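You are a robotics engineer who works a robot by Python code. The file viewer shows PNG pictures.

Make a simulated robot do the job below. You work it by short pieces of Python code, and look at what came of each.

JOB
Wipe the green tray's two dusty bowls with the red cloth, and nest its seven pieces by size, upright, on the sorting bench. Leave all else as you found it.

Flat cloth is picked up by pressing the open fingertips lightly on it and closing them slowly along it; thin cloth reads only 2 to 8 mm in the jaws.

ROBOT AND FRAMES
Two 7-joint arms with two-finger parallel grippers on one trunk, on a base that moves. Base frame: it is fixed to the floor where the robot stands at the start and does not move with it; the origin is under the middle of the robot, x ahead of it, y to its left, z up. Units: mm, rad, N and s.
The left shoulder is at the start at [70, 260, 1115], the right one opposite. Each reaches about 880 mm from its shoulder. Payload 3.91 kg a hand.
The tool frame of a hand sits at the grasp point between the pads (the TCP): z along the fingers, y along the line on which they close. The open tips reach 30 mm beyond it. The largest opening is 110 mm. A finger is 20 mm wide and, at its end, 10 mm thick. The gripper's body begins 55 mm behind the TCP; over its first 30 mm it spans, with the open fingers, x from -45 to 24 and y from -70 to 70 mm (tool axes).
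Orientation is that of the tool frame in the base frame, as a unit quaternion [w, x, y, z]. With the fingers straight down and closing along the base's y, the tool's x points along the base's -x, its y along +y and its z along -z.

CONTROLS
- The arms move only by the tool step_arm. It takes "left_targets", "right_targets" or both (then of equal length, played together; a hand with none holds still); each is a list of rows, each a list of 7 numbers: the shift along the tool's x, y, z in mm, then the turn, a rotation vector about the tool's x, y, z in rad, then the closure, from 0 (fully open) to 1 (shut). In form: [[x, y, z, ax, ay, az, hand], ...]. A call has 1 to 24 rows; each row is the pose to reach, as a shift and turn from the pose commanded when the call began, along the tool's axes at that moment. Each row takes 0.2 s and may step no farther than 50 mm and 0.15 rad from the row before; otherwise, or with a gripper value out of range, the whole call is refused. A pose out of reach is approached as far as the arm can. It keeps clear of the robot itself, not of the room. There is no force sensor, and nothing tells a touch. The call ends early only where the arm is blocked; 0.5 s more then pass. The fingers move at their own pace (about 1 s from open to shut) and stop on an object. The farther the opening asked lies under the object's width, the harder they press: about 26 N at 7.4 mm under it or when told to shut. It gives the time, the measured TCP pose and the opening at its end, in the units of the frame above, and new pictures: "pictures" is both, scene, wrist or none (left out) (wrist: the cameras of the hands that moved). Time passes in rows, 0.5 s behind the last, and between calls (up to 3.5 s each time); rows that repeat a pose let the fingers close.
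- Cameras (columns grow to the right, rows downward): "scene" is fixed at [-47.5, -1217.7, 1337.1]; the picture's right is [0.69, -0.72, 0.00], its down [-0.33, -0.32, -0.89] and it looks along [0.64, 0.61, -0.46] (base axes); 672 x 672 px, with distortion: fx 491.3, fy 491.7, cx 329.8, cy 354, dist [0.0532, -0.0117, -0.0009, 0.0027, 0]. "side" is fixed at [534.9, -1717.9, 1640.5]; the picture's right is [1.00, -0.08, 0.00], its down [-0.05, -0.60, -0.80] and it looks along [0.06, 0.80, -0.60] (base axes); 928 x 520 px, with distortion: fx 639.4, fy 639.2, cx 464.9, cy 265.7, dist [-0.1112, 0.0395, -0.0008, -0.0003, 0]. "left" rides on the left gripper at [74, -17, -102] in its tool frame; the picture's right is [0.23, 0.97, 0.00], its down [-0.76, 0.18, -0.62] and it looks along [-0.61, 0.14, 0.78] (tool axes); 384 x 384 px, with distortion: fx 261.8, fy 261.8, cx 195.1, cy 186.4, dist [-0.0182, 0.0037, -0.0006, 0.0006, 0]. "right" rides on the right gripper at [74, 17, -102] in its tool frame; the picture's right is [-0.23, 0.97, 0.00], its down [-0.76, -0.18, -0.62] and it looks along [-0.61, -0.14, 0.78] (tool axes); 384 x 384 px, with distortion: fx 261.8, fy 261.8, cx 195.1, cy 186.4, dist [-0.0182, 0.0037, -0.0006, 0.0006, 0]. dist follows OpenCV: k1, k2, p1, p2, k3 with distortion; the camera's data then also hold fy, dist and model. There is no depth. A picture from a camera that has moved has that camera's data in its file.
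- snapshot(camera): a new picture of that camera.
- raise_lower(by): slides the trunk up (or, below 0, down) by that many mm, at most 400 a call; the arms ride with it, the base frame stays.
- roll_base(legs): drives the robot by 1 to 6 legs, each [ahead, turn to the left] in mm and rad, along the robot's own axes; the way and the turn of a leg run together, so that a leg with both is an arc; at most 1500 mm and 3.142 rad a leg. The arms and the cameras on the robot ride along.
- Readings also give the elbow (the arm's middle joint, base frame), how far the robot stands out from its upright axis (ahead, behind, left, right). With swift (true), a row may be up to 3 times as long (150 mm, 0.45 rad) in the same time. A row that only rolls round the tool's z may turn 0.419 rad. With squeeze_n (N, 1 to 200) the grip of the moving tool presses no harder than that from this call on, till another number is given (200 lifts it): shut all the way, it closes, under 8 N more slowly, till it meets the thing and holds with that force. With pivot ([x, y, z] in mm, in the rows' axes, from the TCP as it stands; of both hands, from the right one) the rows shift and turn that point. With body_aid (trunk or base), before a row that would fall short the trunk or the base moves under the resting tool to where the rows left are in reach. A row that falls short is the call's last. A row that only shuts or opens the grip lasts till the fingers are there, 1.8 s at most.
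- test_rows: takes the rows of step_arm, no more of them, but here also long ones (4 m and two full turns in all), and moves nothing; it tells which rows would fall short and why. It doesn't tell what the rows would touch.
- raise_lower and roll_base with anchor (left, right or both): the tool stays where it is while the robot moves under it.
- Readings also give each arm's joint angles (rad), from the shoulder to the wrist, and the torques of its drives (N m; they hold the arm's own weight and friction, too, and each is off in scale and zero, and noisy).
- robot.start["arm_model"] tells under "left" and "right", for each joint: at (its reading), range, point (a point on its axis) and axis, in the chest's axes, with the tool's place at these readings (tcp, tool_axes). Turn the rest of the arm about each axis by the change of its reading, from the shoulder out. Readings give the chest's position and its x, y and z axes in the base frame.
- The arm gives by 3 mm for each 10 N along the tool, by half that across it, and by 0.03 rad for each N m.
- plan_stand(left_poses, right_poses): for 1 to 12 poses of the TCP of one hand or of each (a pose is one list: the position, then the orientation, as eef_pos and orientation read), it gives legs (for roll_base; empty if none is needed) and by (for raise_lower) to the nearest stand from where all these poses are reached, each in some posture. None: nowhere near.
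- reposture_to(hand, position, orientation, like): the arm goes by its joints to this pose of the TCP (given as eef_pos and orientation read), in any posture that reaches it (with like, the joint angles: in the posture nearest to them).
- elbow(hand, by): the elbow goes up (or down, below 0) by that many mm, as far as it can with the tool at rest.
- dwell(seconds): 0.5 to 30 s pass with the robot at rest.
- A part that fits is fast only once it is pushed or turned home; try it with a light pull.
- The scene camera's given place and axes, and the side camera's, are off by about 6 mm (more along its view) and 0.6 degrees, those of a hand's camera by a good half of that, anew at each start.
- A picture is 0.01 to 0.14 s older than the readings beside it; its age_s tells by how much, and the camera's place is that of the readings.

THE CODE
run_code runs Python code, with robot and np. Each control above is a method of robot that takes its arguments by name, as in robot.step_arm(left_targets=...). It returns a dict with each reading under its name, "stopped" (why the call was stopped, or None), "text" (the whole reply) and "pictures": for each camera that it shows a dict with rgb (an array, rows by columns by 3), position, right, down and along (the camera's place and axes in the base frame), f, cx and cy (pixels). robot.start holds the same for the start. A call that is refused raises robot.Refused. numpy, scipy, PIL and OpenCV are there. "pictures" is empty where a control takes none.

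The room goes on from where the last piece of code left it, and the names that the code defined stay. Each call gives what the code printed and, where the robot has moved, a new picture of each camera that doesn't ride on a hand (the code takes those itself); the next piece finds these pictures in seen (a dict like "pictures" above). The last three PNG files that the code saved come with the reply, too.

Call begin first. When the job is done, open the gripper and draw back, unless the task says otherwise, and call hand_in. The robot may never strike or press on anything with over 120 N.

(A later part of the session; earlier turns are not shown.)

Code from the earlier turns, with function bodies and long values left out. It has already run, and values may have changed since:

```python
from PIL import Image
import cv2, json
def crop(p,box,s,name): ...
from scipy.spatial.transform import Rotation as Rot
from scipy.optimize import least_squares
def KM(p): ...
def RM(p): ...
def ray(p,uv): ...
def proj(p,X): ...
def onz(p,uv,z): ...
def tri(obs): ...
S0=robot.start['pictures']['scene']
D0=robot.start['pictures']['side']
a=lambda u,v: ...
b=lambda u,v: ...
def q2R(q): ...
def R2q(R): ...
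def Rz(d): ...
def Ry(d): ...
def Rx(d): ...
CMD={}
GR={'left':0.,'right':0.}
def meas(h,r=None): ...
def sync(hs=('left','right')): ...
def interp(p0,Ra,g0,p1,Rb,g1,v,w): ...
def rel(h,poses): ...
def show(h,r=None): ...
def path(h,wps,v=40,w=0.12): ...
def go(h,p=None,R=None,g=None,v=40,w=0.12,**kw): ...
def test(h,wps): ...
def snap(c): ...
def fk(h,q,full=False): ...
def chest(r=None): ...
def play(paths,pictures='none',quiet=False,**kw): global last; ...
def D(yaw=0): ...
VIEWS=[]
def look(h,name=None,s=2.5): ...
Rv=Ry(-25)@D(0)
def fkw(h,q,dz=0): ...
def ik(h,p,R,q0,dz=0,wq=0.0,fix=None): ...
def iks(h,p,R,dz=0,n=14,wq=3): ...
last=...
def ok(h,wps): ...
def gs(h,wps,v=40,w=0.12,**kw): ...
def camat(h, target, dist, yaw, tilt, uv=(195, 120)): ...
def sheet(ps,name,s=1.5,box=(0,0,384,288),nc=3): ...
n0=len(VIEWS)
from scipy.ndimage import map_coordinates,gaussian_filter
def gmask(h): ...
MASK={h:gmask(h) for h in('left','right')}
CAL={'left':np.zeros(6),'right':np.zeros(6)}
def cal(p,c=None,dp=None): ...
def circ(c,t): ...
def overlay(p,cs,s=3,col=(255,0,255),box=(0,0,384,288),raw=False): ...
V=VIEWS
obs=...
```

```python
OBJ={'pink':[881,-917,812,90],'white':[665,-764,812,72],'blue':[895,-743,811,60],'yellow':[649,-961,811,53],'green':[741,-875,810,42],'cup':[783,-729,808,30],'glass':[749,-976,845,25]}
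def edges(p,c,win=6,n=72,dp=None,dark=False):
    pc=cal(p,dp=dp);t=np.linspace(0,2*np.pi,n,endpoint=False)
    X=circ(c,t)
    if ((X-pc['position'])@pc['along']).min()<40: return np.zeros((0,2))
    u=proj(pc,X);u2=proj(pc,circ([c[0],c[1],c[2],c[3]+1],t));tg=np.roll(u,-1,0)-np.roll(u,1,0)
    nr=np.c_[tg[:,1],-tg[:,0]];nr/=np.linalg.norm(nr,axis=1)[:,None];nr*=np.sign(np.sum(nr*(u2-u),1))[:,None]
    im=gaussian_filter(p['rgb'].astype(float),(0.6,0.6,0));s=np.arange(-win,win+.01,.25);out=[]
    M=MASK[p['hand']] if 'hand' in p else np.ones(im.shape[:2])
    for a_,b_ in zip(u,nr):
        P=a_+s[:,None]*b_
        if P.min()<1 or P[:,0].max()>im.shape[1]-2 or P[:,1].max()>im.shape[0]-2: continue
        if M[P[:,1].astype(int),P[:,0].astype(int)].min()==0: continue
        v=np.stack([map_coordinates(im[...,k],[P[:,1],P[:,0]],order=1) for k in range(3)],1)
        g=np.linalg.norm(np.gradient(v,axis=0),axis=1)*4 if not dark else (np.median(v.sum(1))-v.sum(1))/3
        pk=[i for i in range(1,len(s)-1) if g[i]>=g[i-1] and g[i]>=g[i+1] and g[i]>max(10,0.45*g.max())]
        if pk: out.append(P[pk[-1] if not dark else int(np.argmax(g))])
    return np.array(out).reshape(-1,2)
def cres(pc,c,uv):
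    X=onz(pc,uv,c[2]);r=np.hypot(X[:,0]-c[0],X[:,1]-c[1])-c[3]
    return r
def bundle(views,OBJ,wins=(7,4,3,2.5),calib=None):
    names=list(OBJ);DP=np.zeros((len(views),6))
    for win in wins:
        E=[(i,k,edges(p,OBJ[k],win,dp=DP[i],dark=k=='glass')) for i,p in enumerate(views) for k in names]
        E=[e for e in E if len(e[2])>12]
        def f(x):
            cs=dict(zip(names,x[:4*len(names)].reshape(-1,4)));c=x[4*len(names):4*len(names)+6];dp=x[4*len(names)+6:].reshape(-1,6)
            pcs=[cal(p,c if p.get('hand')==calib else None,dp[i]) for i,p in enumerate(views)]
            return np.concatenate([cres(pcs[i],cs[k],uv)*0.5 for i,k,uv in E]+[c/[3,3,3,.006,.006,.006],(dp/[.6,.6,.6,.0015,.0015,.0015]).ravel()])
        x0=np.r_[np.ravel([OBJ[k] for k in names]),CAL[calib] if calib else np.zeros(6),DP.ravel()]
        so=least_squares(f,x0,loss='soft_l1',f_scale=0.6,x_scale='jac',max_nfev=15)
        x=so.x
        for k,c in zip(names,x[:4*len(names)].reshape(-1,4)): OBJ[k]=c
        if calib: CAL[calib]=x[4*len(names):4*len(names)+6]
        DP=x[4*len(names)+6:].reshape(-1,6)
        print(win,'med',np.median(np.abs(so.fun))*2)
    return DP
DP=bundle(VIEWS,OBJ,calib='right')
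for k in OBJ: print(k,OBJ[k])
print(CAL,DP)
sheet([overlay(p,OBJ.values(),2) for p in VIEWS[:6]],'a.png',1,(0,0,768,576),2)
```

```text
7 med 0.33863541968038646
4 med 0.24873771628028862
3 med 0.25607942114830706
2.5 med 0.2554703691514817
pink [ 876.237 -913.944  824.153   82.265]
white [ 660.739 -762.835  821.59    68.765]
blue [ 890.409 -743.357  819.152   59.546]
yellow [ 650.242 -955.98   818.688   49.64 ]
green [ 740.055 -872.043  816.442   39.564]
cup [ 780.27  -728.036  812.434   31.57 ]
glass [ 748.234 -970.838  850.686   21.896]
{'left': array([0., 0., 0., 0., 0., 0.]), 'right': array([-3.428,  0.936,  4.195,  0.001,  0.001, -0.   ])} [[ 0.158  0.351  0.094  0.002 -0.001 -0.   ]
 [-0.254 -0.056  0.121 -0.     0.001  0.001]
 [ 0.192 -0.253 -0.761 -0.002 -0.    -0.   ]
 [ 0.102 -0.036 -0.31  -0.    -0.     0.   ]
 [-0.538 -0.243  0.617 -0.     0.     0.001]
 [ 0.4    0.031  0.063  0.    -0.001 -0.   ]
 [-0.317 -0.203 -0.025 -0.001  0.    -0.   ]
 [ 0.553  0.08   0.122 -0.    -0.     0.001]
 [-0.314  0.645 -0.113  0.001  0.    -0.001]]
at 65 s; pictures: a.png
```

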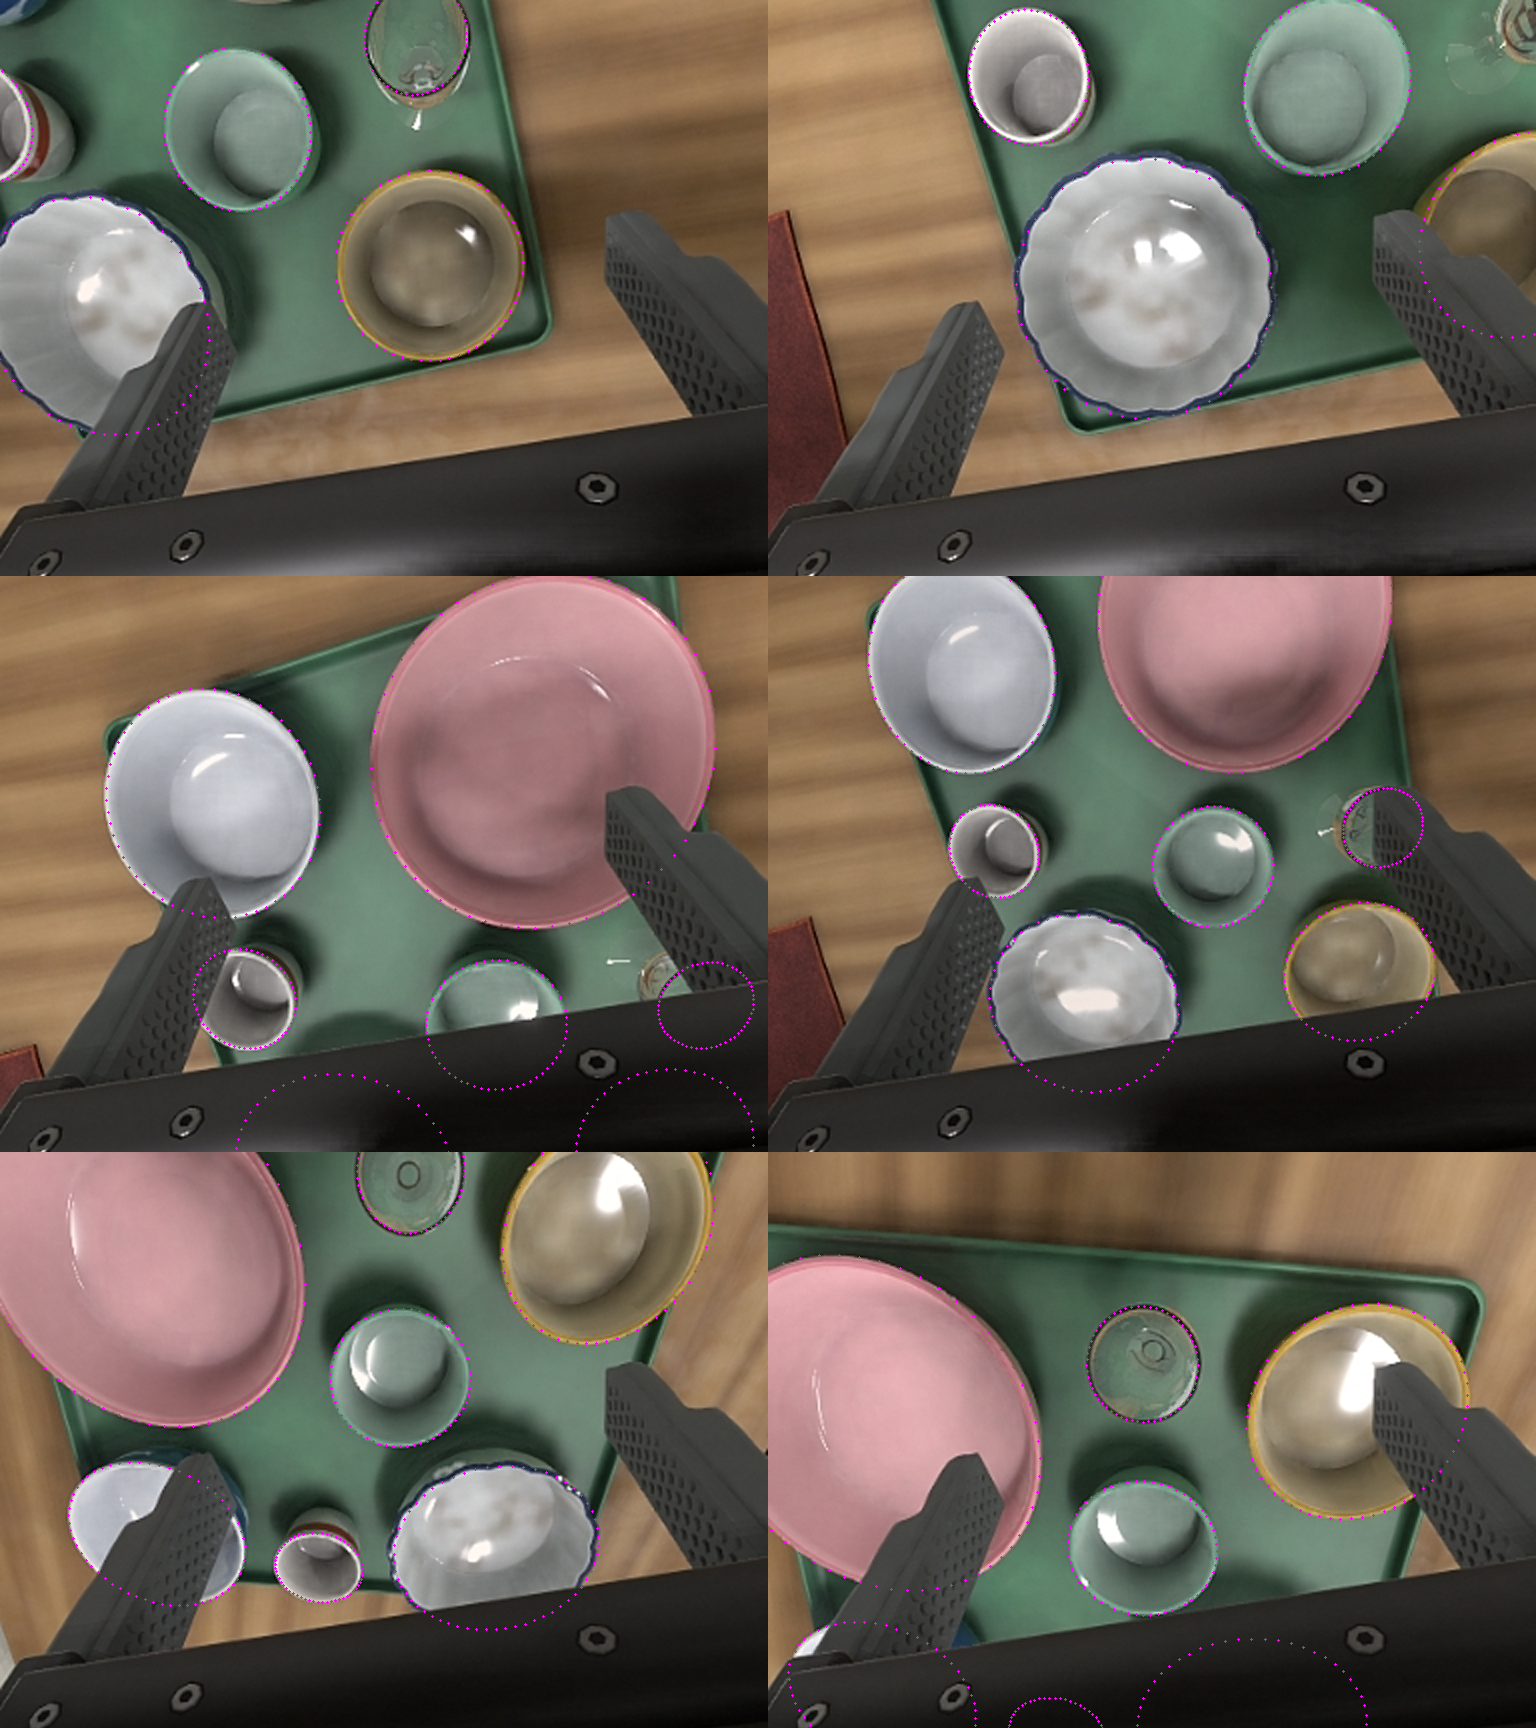

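```python
def tool2w(p,X): return p['tcp'][0]+np.array(X,float)@p['tcp'][1].T
p=VIEWS[0];s=4
im=cv2.resize(p['rgb'],None,fx=s,fy=s,interpolation=cv2.INTER_CUBIC)
pts=[(x,y*sg,z) for sg in(1,-1) for x in(10,-10) for y,z in((54.9,30),(64.9,30),(54.9,0),(54.9,-30))]
for pc,col in((p,(255,0,0)),(cal(p),(0,255,0))):
    for u in proj(pc,tool2w(p,pts)): cv2.circle(im,(int((u[0]+.5)*s),int((u[1]+.5)*s)),3,col,-1)
Image.fromarray(im[300:1100]).save('a.png')
FIX={}
for nm,P in(('scene',S0),('side',D0)):
    # initial shift from centres, then edge fit
    cen={'scene':{'white':a(291,310),'cup':a(360,215),'blue':a(493,146),'pink':a(785,255),'green':a(570,337),'yellow':a(652,490),'glass':a(795,347)},
         'side':{'white':b(252,191),'cup':b(477,146),'blue':b(699,144),'pink':b(762,384),'green':b(445,344),'yellow':b(271,483),'glass':b(508,448)}}[nm]
    def mk(c): return cal(dict(P,hand='right'),c)
    def f(c):
        pc=mk(c);r=[]
        for k,uv in cen.items():
            u=proj(pc,circ(OBJ[k],np.linspace(0,6.3,60)));r+=list(((u.max(0)+u.min(0))/2-uv)/0.4)
        return np.r_[r,c/[6,6,10,.01,.01,.01]]
    so=least_squares(f,np.zeros(6));print(nm,so.x,so.fun[:14]*.4)
    FIX[nm]={k:mk(so.x)[k] for k in('position','right','down','along')}
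def fx(nm,P=None): return dict(P if P is not None else seen[nm],**FIX[nm])
S1=fx('scene',S0);D1=fx('side',D0)
for n,s_,d in [('table NL',(197,361),(403,202)),('table FL',(363,297),(632,199)),('table NR',(577,611),(377,513)),
  ('cloth FR',(354,358),(518,259)),('cloth NR',(276,393),(415,259)),('cloth FL',(293,329),(511,206))]: print(n,*tri([(S1,s_),(D1,d)]))
```

```text
scene [-6.623  2.452  0.529 -0.009  0.006  0.002] [-0.461  0.308  0.296 -0.16   0.214  0.158 -0.097 -0.053  0.19  -0.06  -0.244 -0.028  0.121 -0.12 ]
side [ 5.635 -3.764  9.128 -0.005  0.    -0.006] [-0.403 -0.156  0.147 -0.147  0.046  0.604 -0.348  0.052  0.216 -0.335  0.196  0.771  0.162 -0.773]
table NL [ 491.623 -253.392  755.231] [2.0, 2.0]
table FL [1109.794 -264.878  748.59 ] [1.5, 1.5]
table NR [  452.407 -1160.681   756.579] [0.4, 0.4]
cloth FR [ 758.008 -530.764  760.541] [0.4, 0.4]
cloth NR [ 520.253 -514.3    761.374] [0.4, 0.4]
cloth FL [ 773.474 -294.596  757.834] [0.9, 0.9]
at 65 s; pictures: a.png
```

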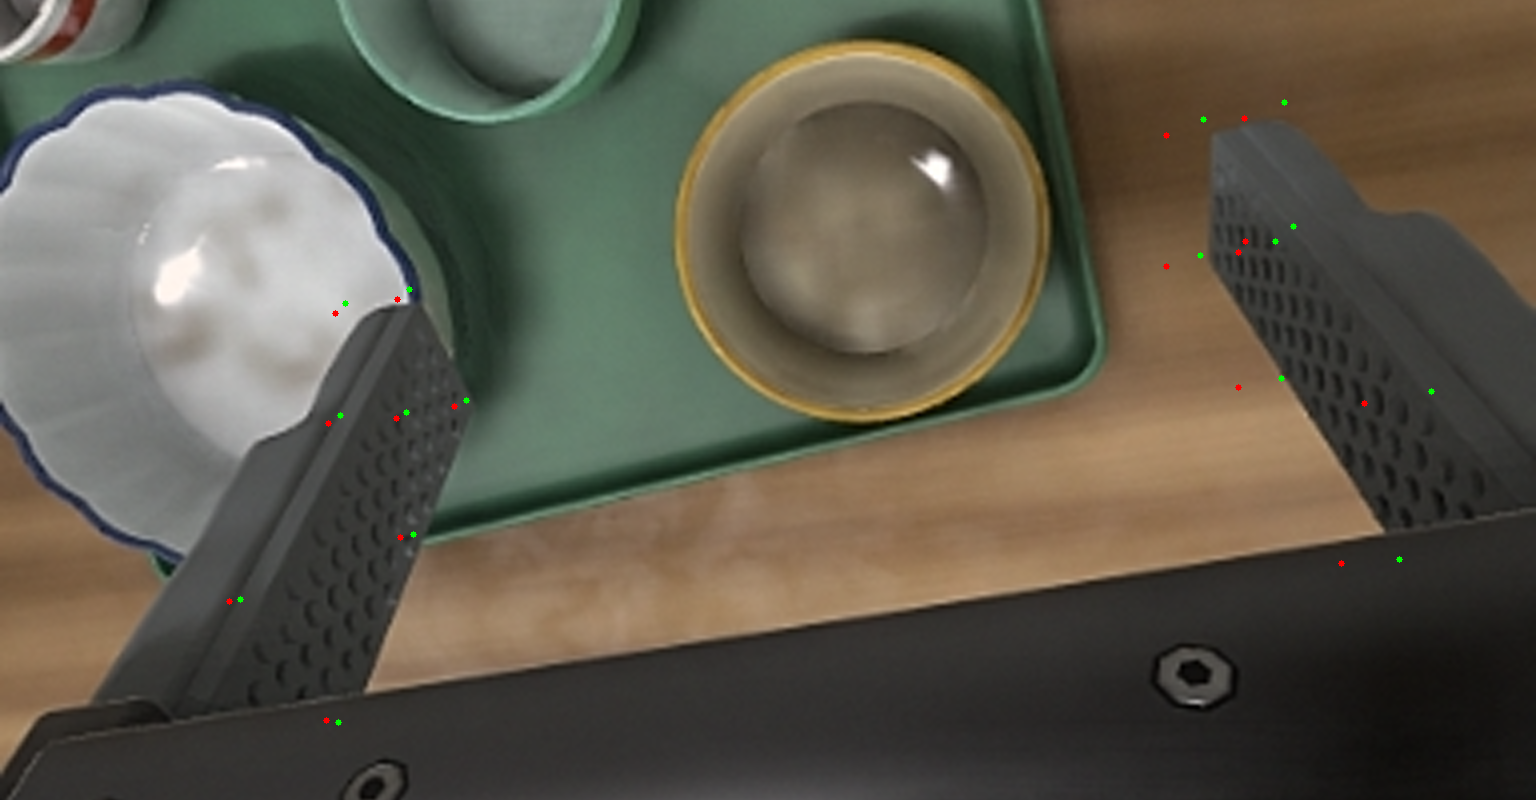

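```python
def floorscore(k,r,z,views):
    c=OBJ[k];t=np.linspace(0,2*np.pi,72,endpoint=False);tot=[]
    for i in views:
        p=VIEWS[i];pc=cal(p,dp=DP[i]);X=circ([c[0],c[1],z,r],t)
        # visible through the mouth?
        o=pc['position'];Y=o+(X-o)*((c[2]-o[2])/(z-o[2]));vis=np.hypot(Y[:,0]-c[0],Y[:,1]-c[1])<c[3]-7
        u1=proj(pc,circ([c[0],c[1],z,r-.8],t));u2=proj(pc,circ([c[0],c[1],z,r+.8],t))
        okk=vis&(u1.min(1)>3)&(u1.max(1)<380);okk[okk]=MASK['right'][u1[okk,1].astype(int),u1[okk,0].astype(int)]>0
        if okk.sum()<5: continue
        g=GRAY[i];tot+=list(np.minimum(np.abs(map_coordinates(g,u1[okk].T[::-1],order=1)-map_coordinates(g,u2[okk].T[::-1],order=1)),12))
    return np.mean(tot) if tot else 0
GRAY=[p['rgb'].astype(float).mean(2) for p in VIEWS]
FL={}
for k in['pink','white','blue','yellow','green','cup']:
    R_=OBJ[k][3];best=sorted([(floorscore(k,r,z,range(9)),r,z) for r in np.arange(round(R_*.52),R_*.8,1.) for z in np.arange(758,778,1.5)])[::-1][:3]
    print(k,np.round(best,1).tolist());FL[k]=best[0][1:]
cs=[[*OBJ[k][:2],FL[k][1],FL[k][0]] for k in FL]
sheet([overlay(VIEWS[i],cs,2) for i in(0,1,2,6)],'a.png',1,(0,0,768,576),2)
# a lower, side-on look
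```

```text
pink [[5.6, 61.0, 776.0], [5.5, 61.0, 774.5], [5.5, 60.0, 776.0]]
white [[7.4, 53.0, 771.5], [7.2, 53.0, 773.0], [7.2, 52.0, 774.5]]
blue [[7.6, 46.0, 773.0], [7.6, 44.0, 777.5], [7.4, 45.0, 776.0]]
yellow [[9.0, 38.0, 773.0], [8.8, 38.0, 774.5], [8.5, 37.0, 776.0]]
green [[9.4, 31.0, 774.5], [9.3, 31.0, 773.0], [8.7, 30.0, 776.0]]
cup [[10.0, 25.0, 768.5], [9.5, 25.0, 767.0], [9.5, 24.0, 770.0]]
at 65 s; pictures: a.png
```

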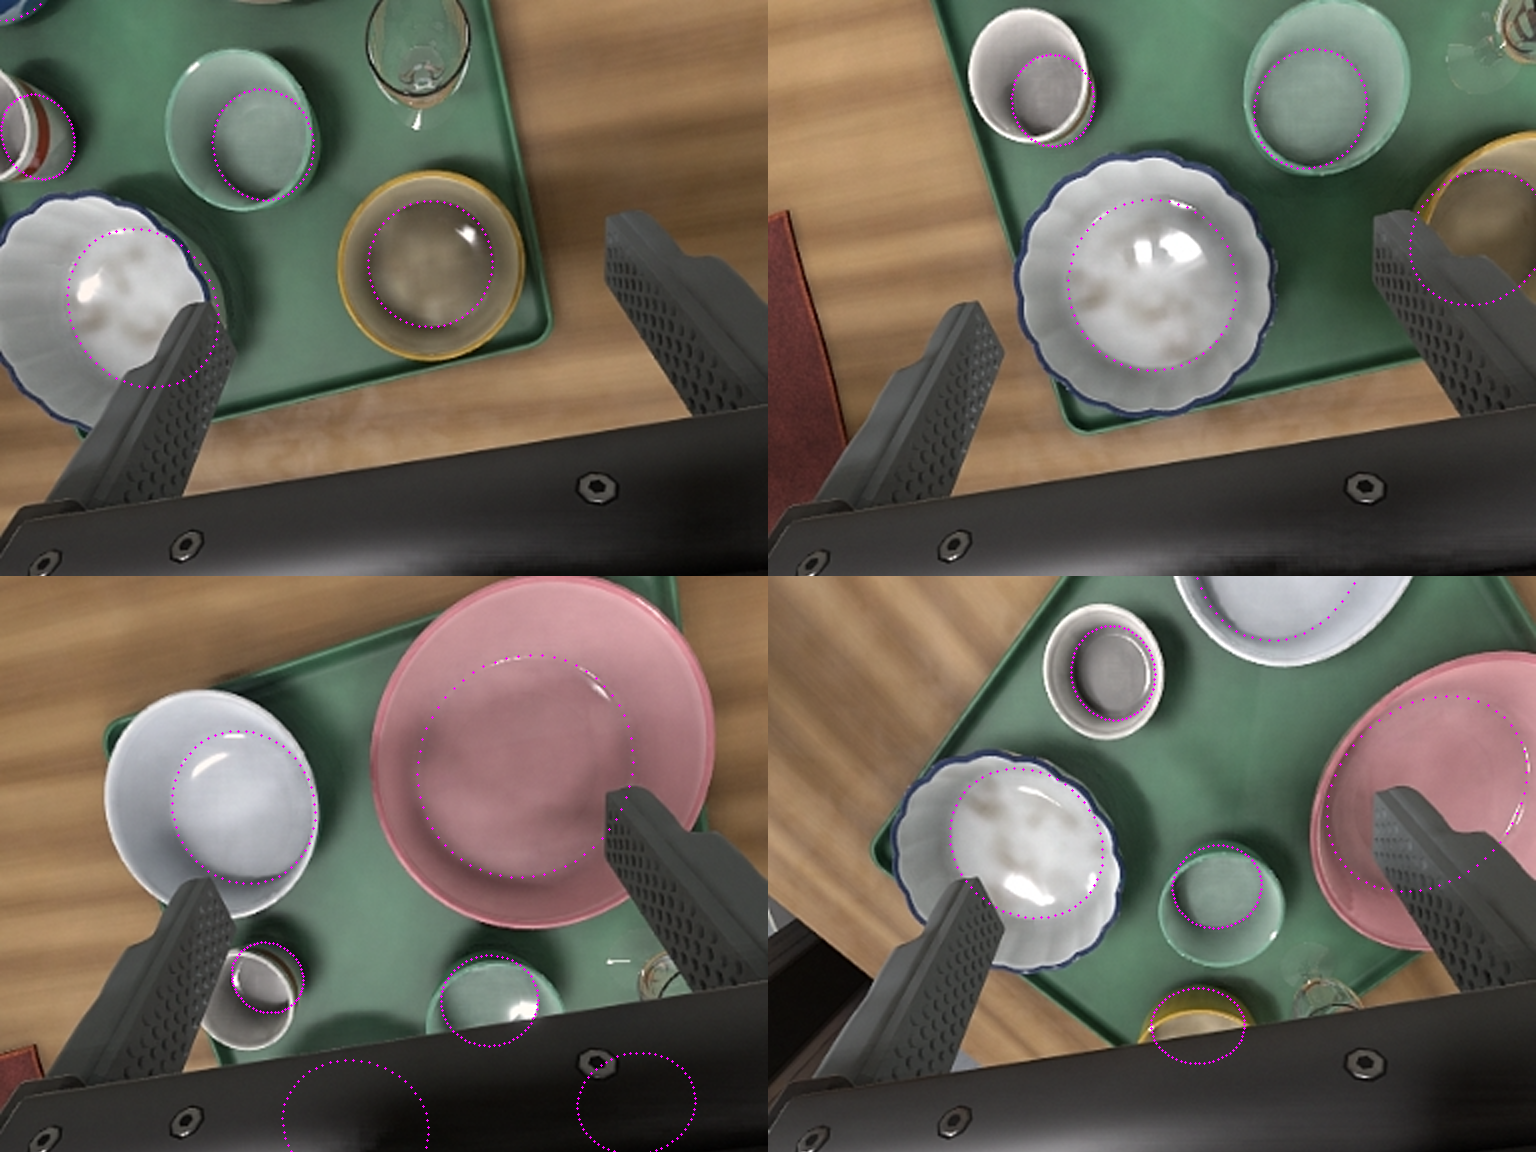

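```python
gs('right',[((600,-1080,1020),D(0))])
n0=len(VIEWS)
for tg,dist,yaw,tilt in [((645,-410,757),400,0,20),((700,-700,800),330,0,15),((720,-780,810),280,-60,15),((700,-790,810),300,-110,0),((680,-740,810),280,40,0)]:
    p,R=camat('left',tg,dist,yaw,tilt,uv=(195,105));print(p)
    if ok('left',[(p,R)]): go('left',p,R);look('left')
sheet(VIEWS[n0:],'a.png');print(n0,len(VIEWS))
```

```text
right t 66.5 pos [  598.6 -1080.4  1020.1] err [-1.4 -0.4  0.1] rerr [0.004 0.    0.002] w 109.8 stop None
[ 616.802 -394.835 1034.494]
left t 68.8 pos [ 620.5 -396.1 1033.8] err [ 3.698 -1.265 -0.694] rerr [ 0.     0.005 -0.   ] w 109.8 stop None
[ 688.89  -690.464 1009.496]
left t 70.8 pos [ 687.  -688.9 1011.6] err [-1.89   1.564  2.104] rerr [-0.     0.009  0.002] w 109.8 stop None
[ 716.648 -763.163  969.924]
left t 73.1 pos [ 716.1 -760.7  967.7] err [-0.548  2.463 -2.224] rerr [-0.001 -0.002 -0.001] w 109.8 stop None
[ 695.473 -823.266  987.303]
left hand would fall short: row 1 (row 1: joint 2 at its end (1 is at the shoulder); short by 7.0 mm and 0.105 rad; no clear posture reaches the last pose from here; it does with the base 100.0 mm ahead and 0.0 to the left; it does with the tool turned by [-0.087, -0.244, 0.0] rad about the base axes; with body_aid the robot looks for a place from which the rows are in reach)
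[ 696.133 -719.263  968.682]
left t 76.6 pos [ 696.6 -718.3  967.8] err [ 0.467  0.963 -0.882] rerr [0.002 0.005 0.004] w 109.8 stop None
9 13
at 77 s; pictures: scene, side, a.png
```

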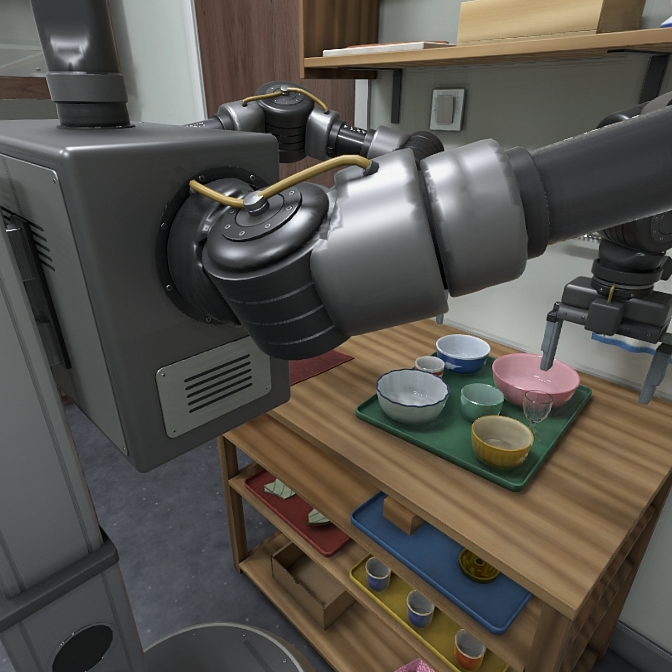

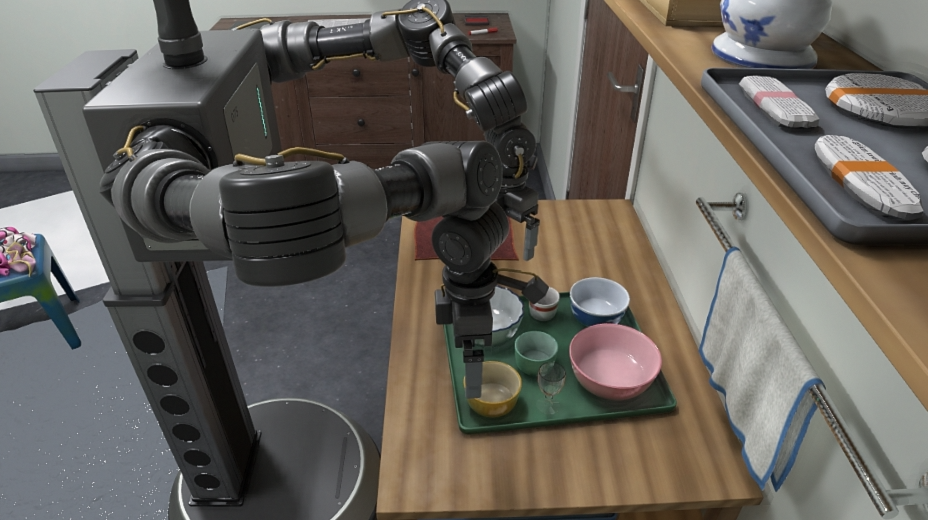

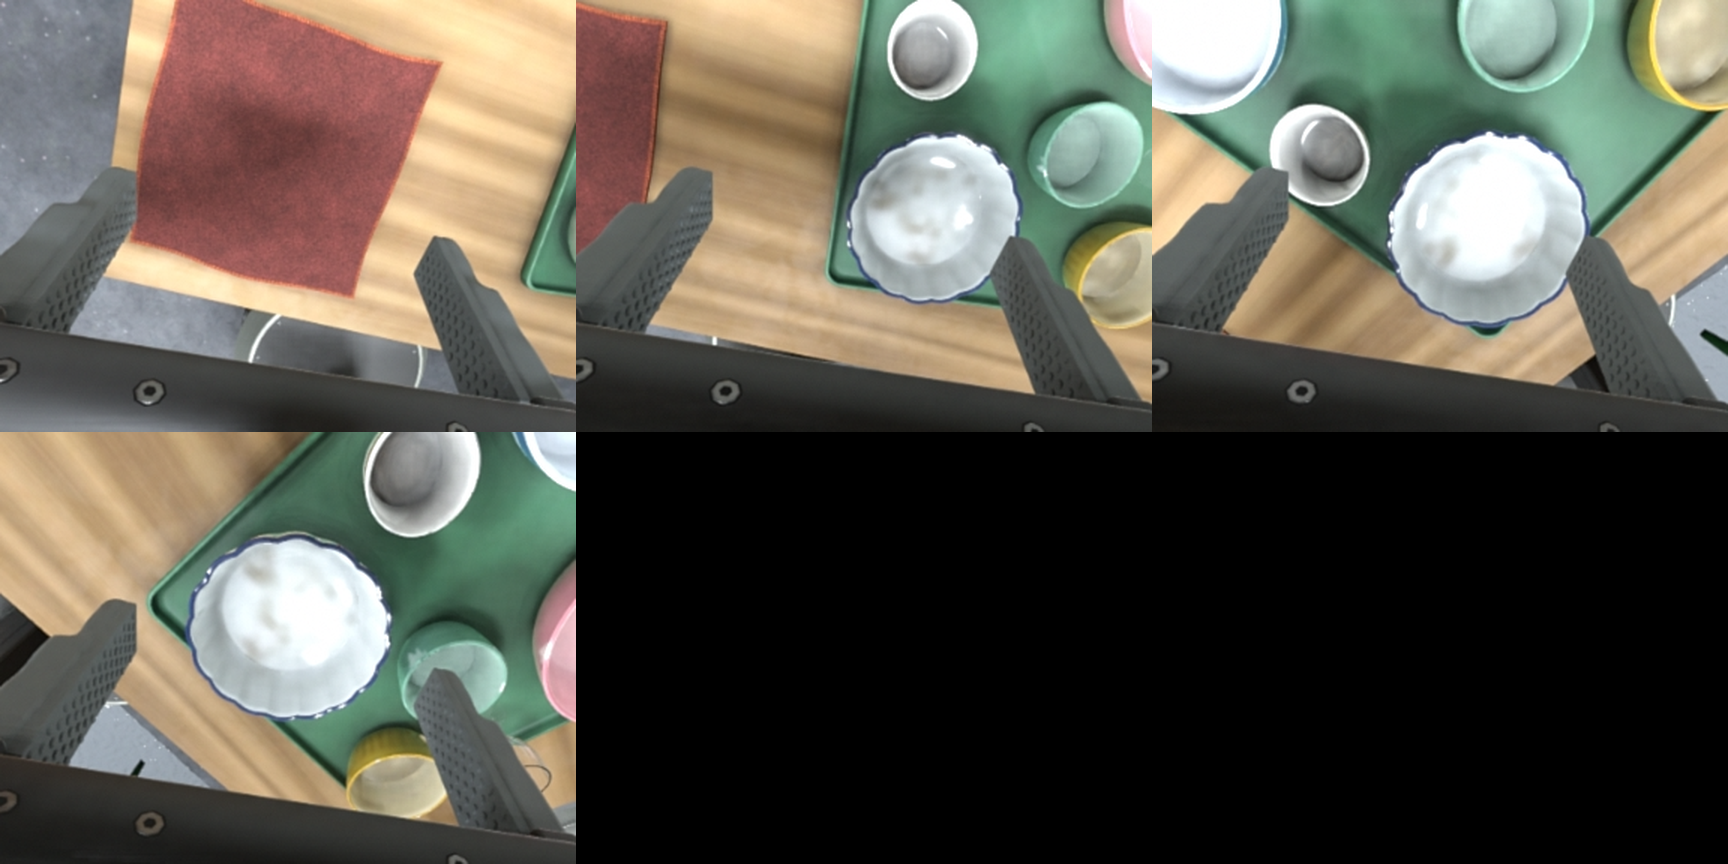

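```python
LV=VIEWS[10:13];DPl=np.zeros((3,6))
for win in(8,5,3,2.5):
    E=[(i,k,edges(p,OBJ[k],win,dp=DPl[i])) for i,p in enumerate(LV) for k in['white','cup','green','yellow','blue']];E=[e for e in E if len(e[2])>12]
    def f(x):
        pcs=[cal(p,x[:6],x[6:].reshape(-1,6)[i]) for i,p in enumerate(LV)]
        return np.concatenate([cres(pcs[i],OBJ[k],uv)*.5 for i,k,uv in E]+[x[:6]/[3,3,3,.006,.006,.006],(x[6:].reshape(-1,6)/[.6,.6,.6,.0015,.0015,.0015]).ravel()])
    so=least_squares(f,np.r_[CAL['left'],DPl.ravel()],loss='soft_l1',f_scale=.6,x_scale='jac');CAL['left']=so.x[:6];DPl=so.x[6:].reshape(-1,6)
print(CAL['left'],DPl,np.median(np.abs(so.fun))*2)
pc=cal(VIEWS[9]);CL0=onz(pc,np.array([(442,62),(353,297),(131,241)])/1.5,759);print(CL0)
print('FR by two views',tri([(pc,(442/1.5,62/1.5)),(cal(VIEWS[10]),(91/1.5,21/1.5))]))
gs('left',[((640,-600,900),D(0),0.6),((640,-600,800),D(0),0.6)])
for z in np.arange(794,781,-1.5):
    go('left',(640,-600,z),quiet=True);p,R=meas('left');print(z,p,round(p[2]-z,1),last['left_joint torques'])
    if p[2]-z>3.5: break
go('left',(640,-600,830))
```

```text
[ 2.735 -3.61   4.717 -0.003  0.002 -0.004] [[-0.515 -0.385 -0.7    0.     0.    -0.   ]
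 [ 0.498 -0.227 -0.077 -0.001 -0.001 -0.   ]
 [ 0.052  0.111  0.521 -0.001  0.     0.002]] 0.3900847897493591
[[ 760.935 -530.675  759.   ]
 [ 521.107 -511.371  759.   ]
 [ 537.052 -274.142  759.   ]]
FR by two views (array([ 760.336, -530.033,  760.761]), [0.1, 0.1])
left t 79.0 pos [ 639.7 -599.3  801.6] err [-0.3  0.7  1.6] rerr [0.    0.    0.002] w 43.4 stop None
794.0 [ 640.1 -599.2  795. ] 1.0 [21.54, -0.09, 3.86, -1.17, 0.07, 0.31, 0.07]
792.5 [ 639.3 -598.8  794.1] 1.6 [20.76, -0.5, 4.09, -1.07, 0.05, 0.34, 0.08]
791.0 [ 640.6 -598.9  790.8] -0.2 [21.35, -0.2, 3.92, -0.95, 0.09, 0.38, 0.07]
789.5 [ 639.5 -599.   790.3] 0.8 [20.88, -0.19, 3.52, -0.53, 0.08, 0.32, 0.14]
788.0 [ 639.4 -599.   790.3] 2.3 [19.02, -0.31, 3.2, -0.95, 0.27, 0.46, 0.05]
786.5 [ 639.4 -599.   790.3] 3.8 [17.44, 0.64, 2.49, -0.44, 0.15, 0.34, 0.07]
left t 82.9 pos [ 639.3 -598.4  830.7] err [-0.7  1.6  0.7] rerr [0.    0.    0.002] w 43.4 stop None
at 83 s; pictures: scene, side
```

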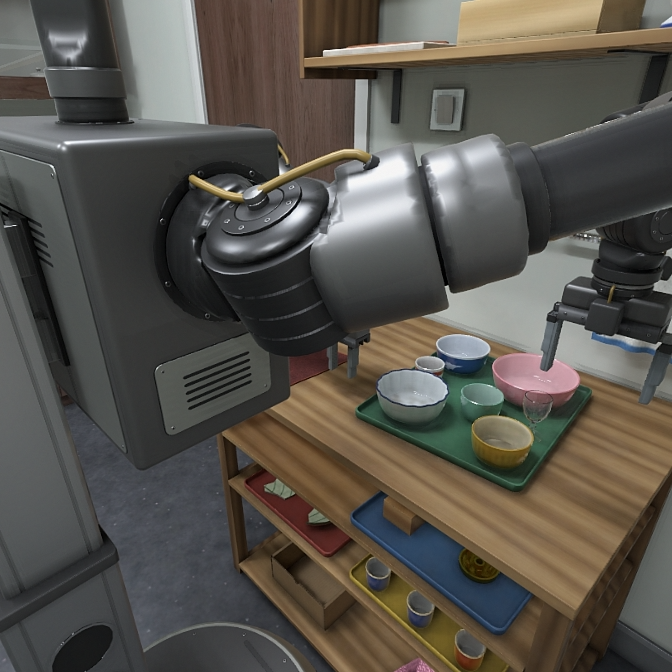

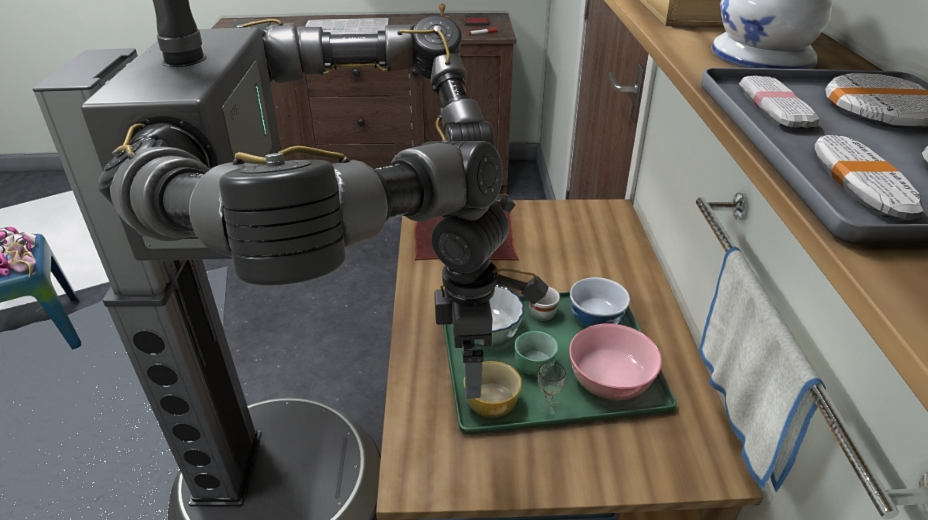

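```python
ZT=760.
def ortho(p,c,re,ze,zc,half=None,px=0.4,yaw=0):
    half=half or re+6;g=np.arange(-half,half,px);Y,X=np.meshgrid(-g,-g)  # up = +x, left = +y
    r=np.hypot(X,Y);Z=zc+(ze-zc)*np.minimum(r/re,1)**2
    cs,sn=np.cos(np.radians(yaw)),np.sin(np.radians(yaw))
    P=np.c_[(c[0]+cs*X-sn*Y).ravel(),(c[1]+sn*X+cs*Y).ravel(),Z.ravel()];pc=cal(p)
    u=proj(pc,P);o=pc['position'];Q=o+(P-o)*((c[2]-o[2])/(P[:,2]-o[2]))[:,None]
    vis=(np.hypot(Q[:,0]-c[0],Q[:,1]-c[1])<c[3]-4)&(u.min(1)>1)&(u.max(1)<382)
    vis[vis]=MASK[p['hand']][u[vis,1].astype(int),u[vis,0].astype(int)]>0
    im=cv2.remap(p['rgb'],u[:,0].reshape(X.shape).astype(np.float32),u[:,1].reshape(X.shape).astype(np.float32),cv2.INTER_CUBIC).astype(float)
    im[~vis.reshape(X.shape)]=np.nan
    return im,r
import warnings;warnings.filterwarnings('ignore')
def fmap(ps,c,re,ze,zc,gain=3,size=400):
    L=[]
    for p in ps:
        im,r=ortho(p,c,re,ze,zc)
        ins=im[r<re]
        if np.isfinite(ins[:,0]).mean()<0.5: continue
        L.append(im/np.nanmedian(ins,0))
    m=np.nanmedian(L,0)
    return cv2.resize(np.clip(np.nan_to_num(150+150*gain*(m-1)),0,255).astype(np.uint8),(size,size))
FL={'pink':(61,775),'white':(53,773),'blue':(45,774),'yellow':(38,774),'green':(31,774),'cup':(25,769)}
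sheet([fmap(VIEWS[:9],OBJ[k],*FL[k],FL[k][1]-5) for k in FL],'a.png',1,(0,0,400,400))
```

```text
at 83 s; pictures: a.png
```

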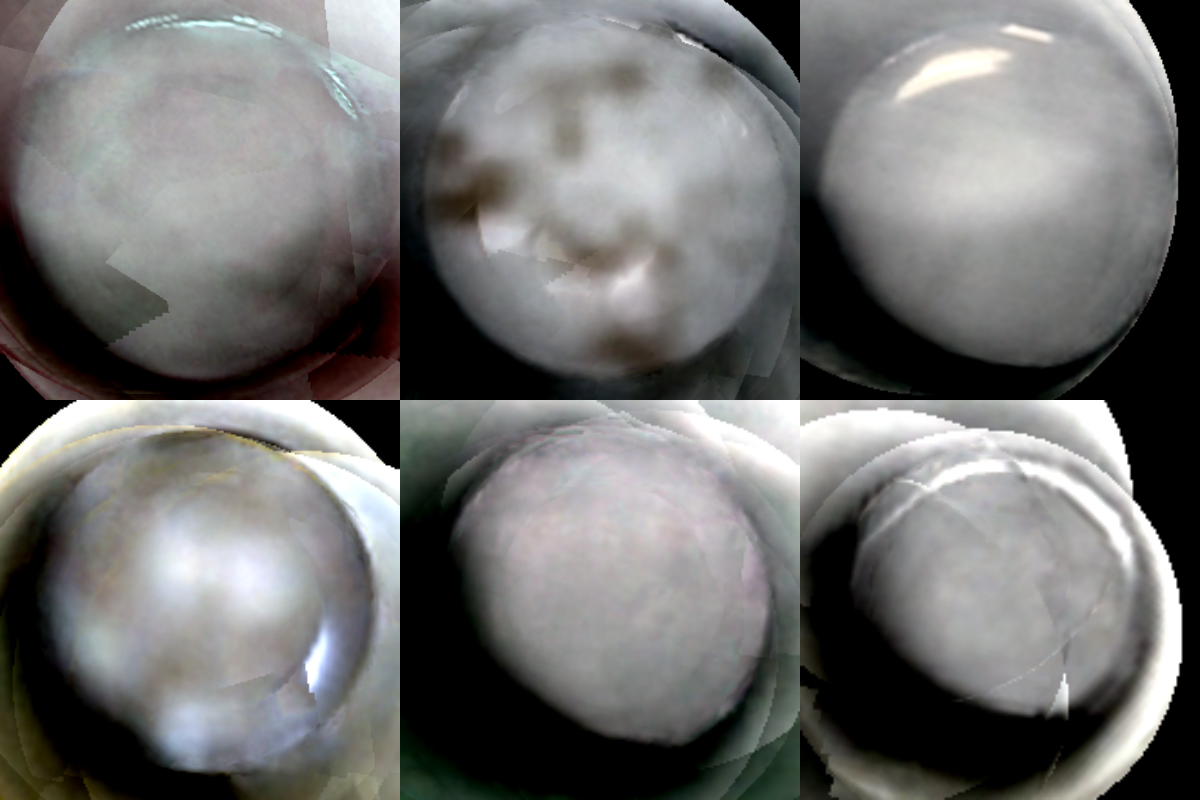

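```python
def W(w): return float(np.clip(1-w/110.,0,1))
CC=np.array([648.5,-402.]);Rc=D(-4)
gs('left',[((640,-560,860),Rc,W(72)),((*CC,830),Rc),((*CC,798),Rc)])
for z in(793,791,789.5):
    go('left',(*CC,z),quiet=True);p,R=meas('left');print(z,p,round(p[2]-z,1),last['left_joint torques'])
pa=look('left')
p,R=CMD['left']
play({'left':[(p,R,g) for g in np.linspace(W(72),1,20)]+[(p,R,1.)]*3})
pb=look('left')
go('left',(*CC,850),v=10)
pc_=look('left')
sheet([pa,pb,pc_],'a.png')
```

```text
left t 85.1 pos [ 647.9 -401.9  800.7] err [-0.6  0.1  2.7] rerr [ 0.  0. -0.] w 71.6 stop None
793 [ 648.4 -400.7  795.1] 2.1 [19.19, 0.49, 3.96, -0.74, 0.12, 0.35, 0.08]
791 [ 649.6 -400.1  793. ] 2.0 [18.7, 0.12, 3.86, -0.72, 0.1, 0.3, 0.07]
789.5 [ 649.6 -400.1  792.8] 3.3 [17.28, -0.1, 3.41, -0.81, 0.31, 0.29, 0.05]
left t 94.1 pos [ 649.1 -400.2  793.4] err [0.6 1.8 3.9] rerr [-0.002  0.002  0.002] w 4.0 stop None
left t 95.9 pos [ 650.2 -400.9  850.3] err [1.7 1.1 0.3] rerr [-0.002  0.004  0.002] w 3.9 stop None
at 96 s; pictures: scene, side, a.png
```

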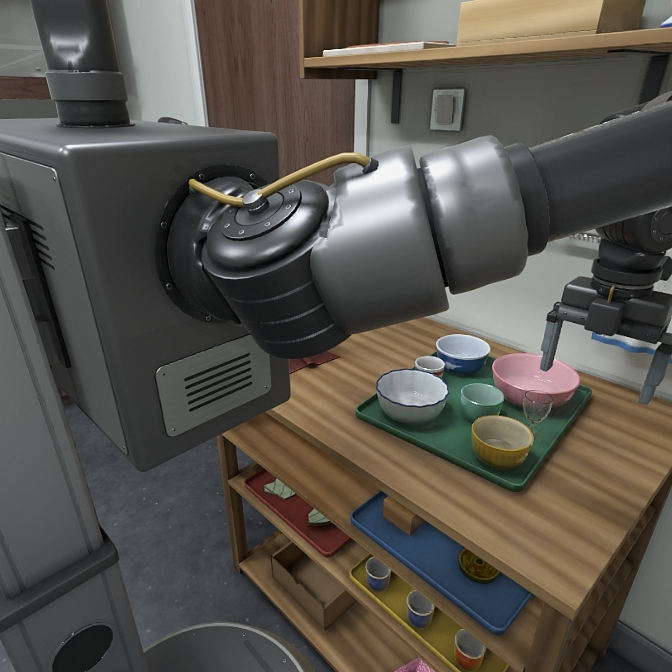

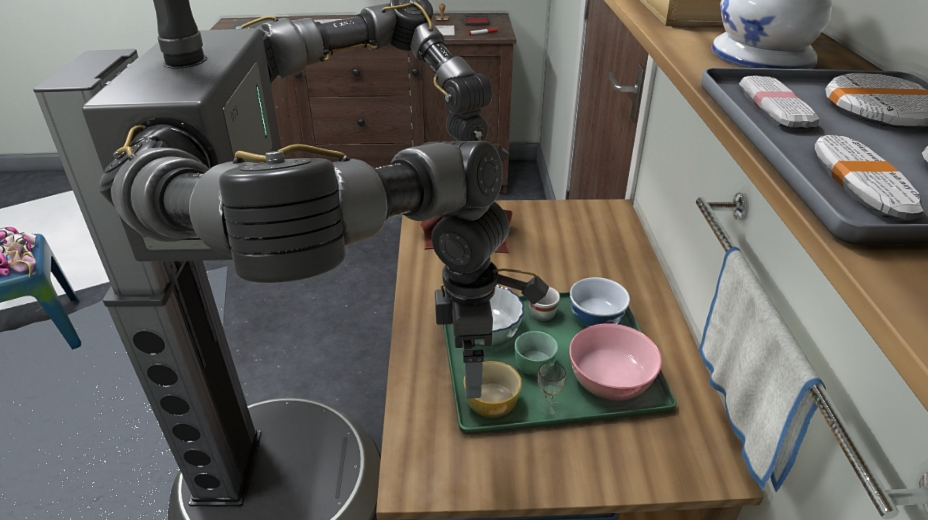

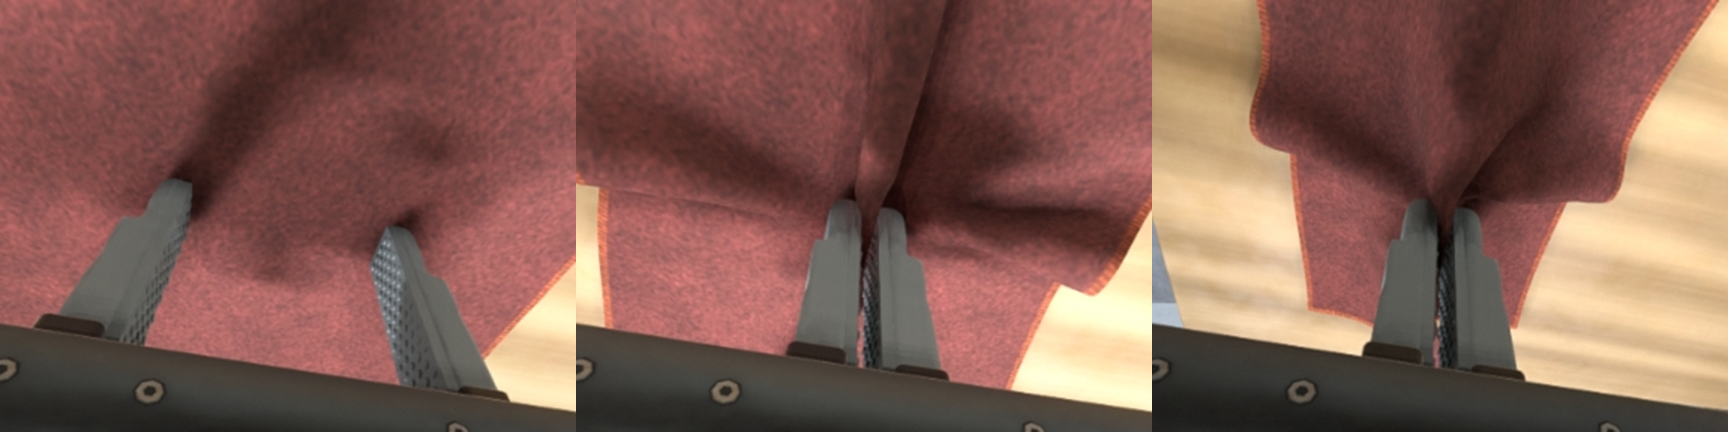

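```python
gs('left',[((*CC,990),Rc)],v=20)
gs('left',[((650,-300,990),Rc)],v=20)
c=OBJ['white']
gs('right',[((600,-900,980),D(0),W(80)),((c[0],c[1],900),D(0))])
pa=look('right');pb=look('left')
sheet([overlay(pa,[c],1),pb],'a.png',2)
print(last['right_joint angles'],last['left_gripper_width'])
```

```text
left t 98.5 pos [ 647.7 -399.8  989.2] err [-0.8  2.2 -0.8] rerr [-0.002  0.004  0.002] w 3.9 stop None
left t 100.3 pos [ 651.9 -298.9  990.9] err [1.9 1.1 0.9] rerr [-0.002  0.004  0.002] w 3.9 stop None
right t 103.1 pos [ 659.  -761.4  898.7] err [-1.739  1.435 -1.3  ] rerr [-0.002  0.002  0.   ] w 79.5 stop None
[1.689, 0.035, -2.005, 1.457, -1.159, 0.166, -0.188] 3.9
at 103 s; pictures: scene, side, a.png
```

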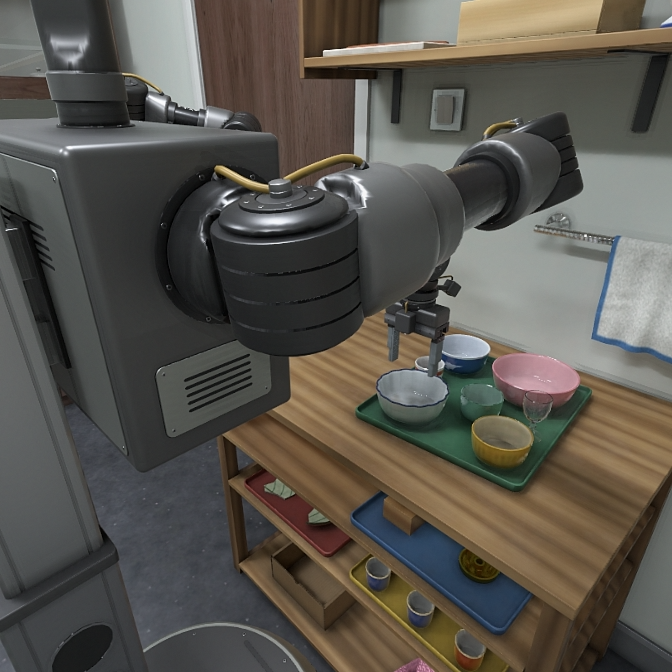

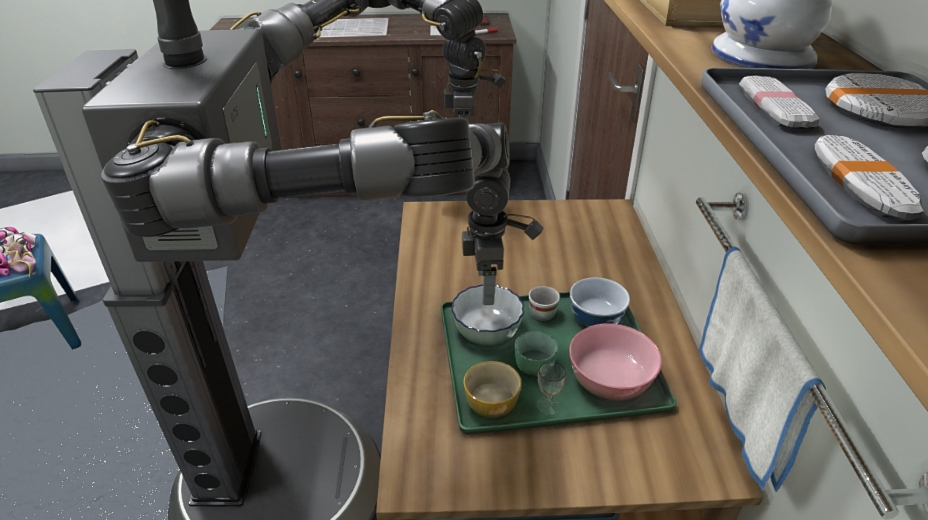

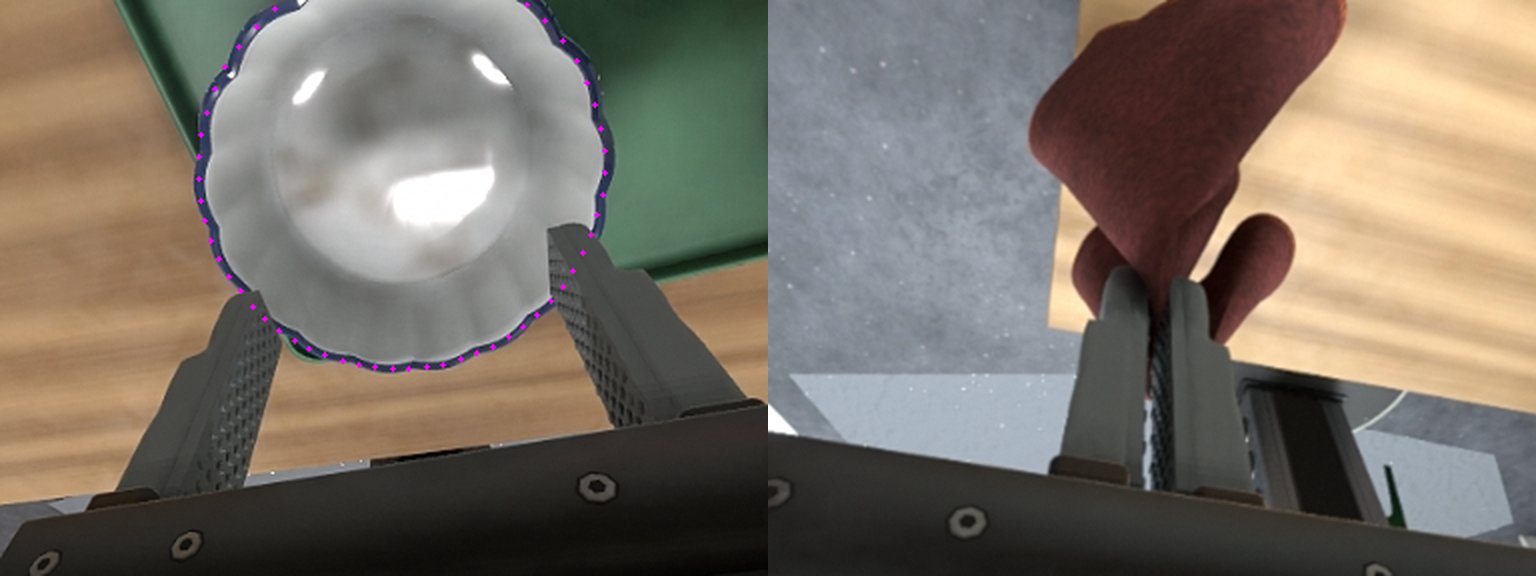

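```python
def fine(h,p,tol=0.8,n=2,v=15,**kw):
    p=np.array(p,float);go(h,p,v=v,quiet=True,**kw)
    for i in range(n):
        e=meas(h)[0]-p
        if np.abs(e).max()<tol: break
        go(h,CMD[h][0]-np.clip(e,-3,3)*0.8,quiet=True)
    show(h)
def grip(h,w,n=8,hold=3,**kw):
    p,R=CMD[h];play({h:[(p,R,g) for g in np.linspace(GR[h],W(w),n+1)[1:]]+[(p,R,W(w))]*hold},**kw)
fine('right',(c[0],c[1],832),tol=1.3)
grip('right',110,10)
pa=look('right')
go('right',CMD['right'][0]+[0,0,12],v=4)
pb=look('right')
sheet([pa,pb],'a.png',2)
```

```text
right t 109.0 pos [ 661.7 -762.1  832.7] err [ 1.49   0.363 -1.06 ] rerr [-0.002  0.     0.   ] w 79.5 stop None
right t 116.6 pos [ 662.1 -762.2  833.1] err [ 1.89   0.263 -0.66 ] rerr [-0.002  0.002  0.   ] w 105.5 stop None
right t 117.6 pos [ 660.5 -762.   843.8] err [ 0.29   0.463 -1.96 ] rerr [-0.002  0.002  0.002] w 105.5 stop None
at 118 s; pictures: scene, side, a.png
```

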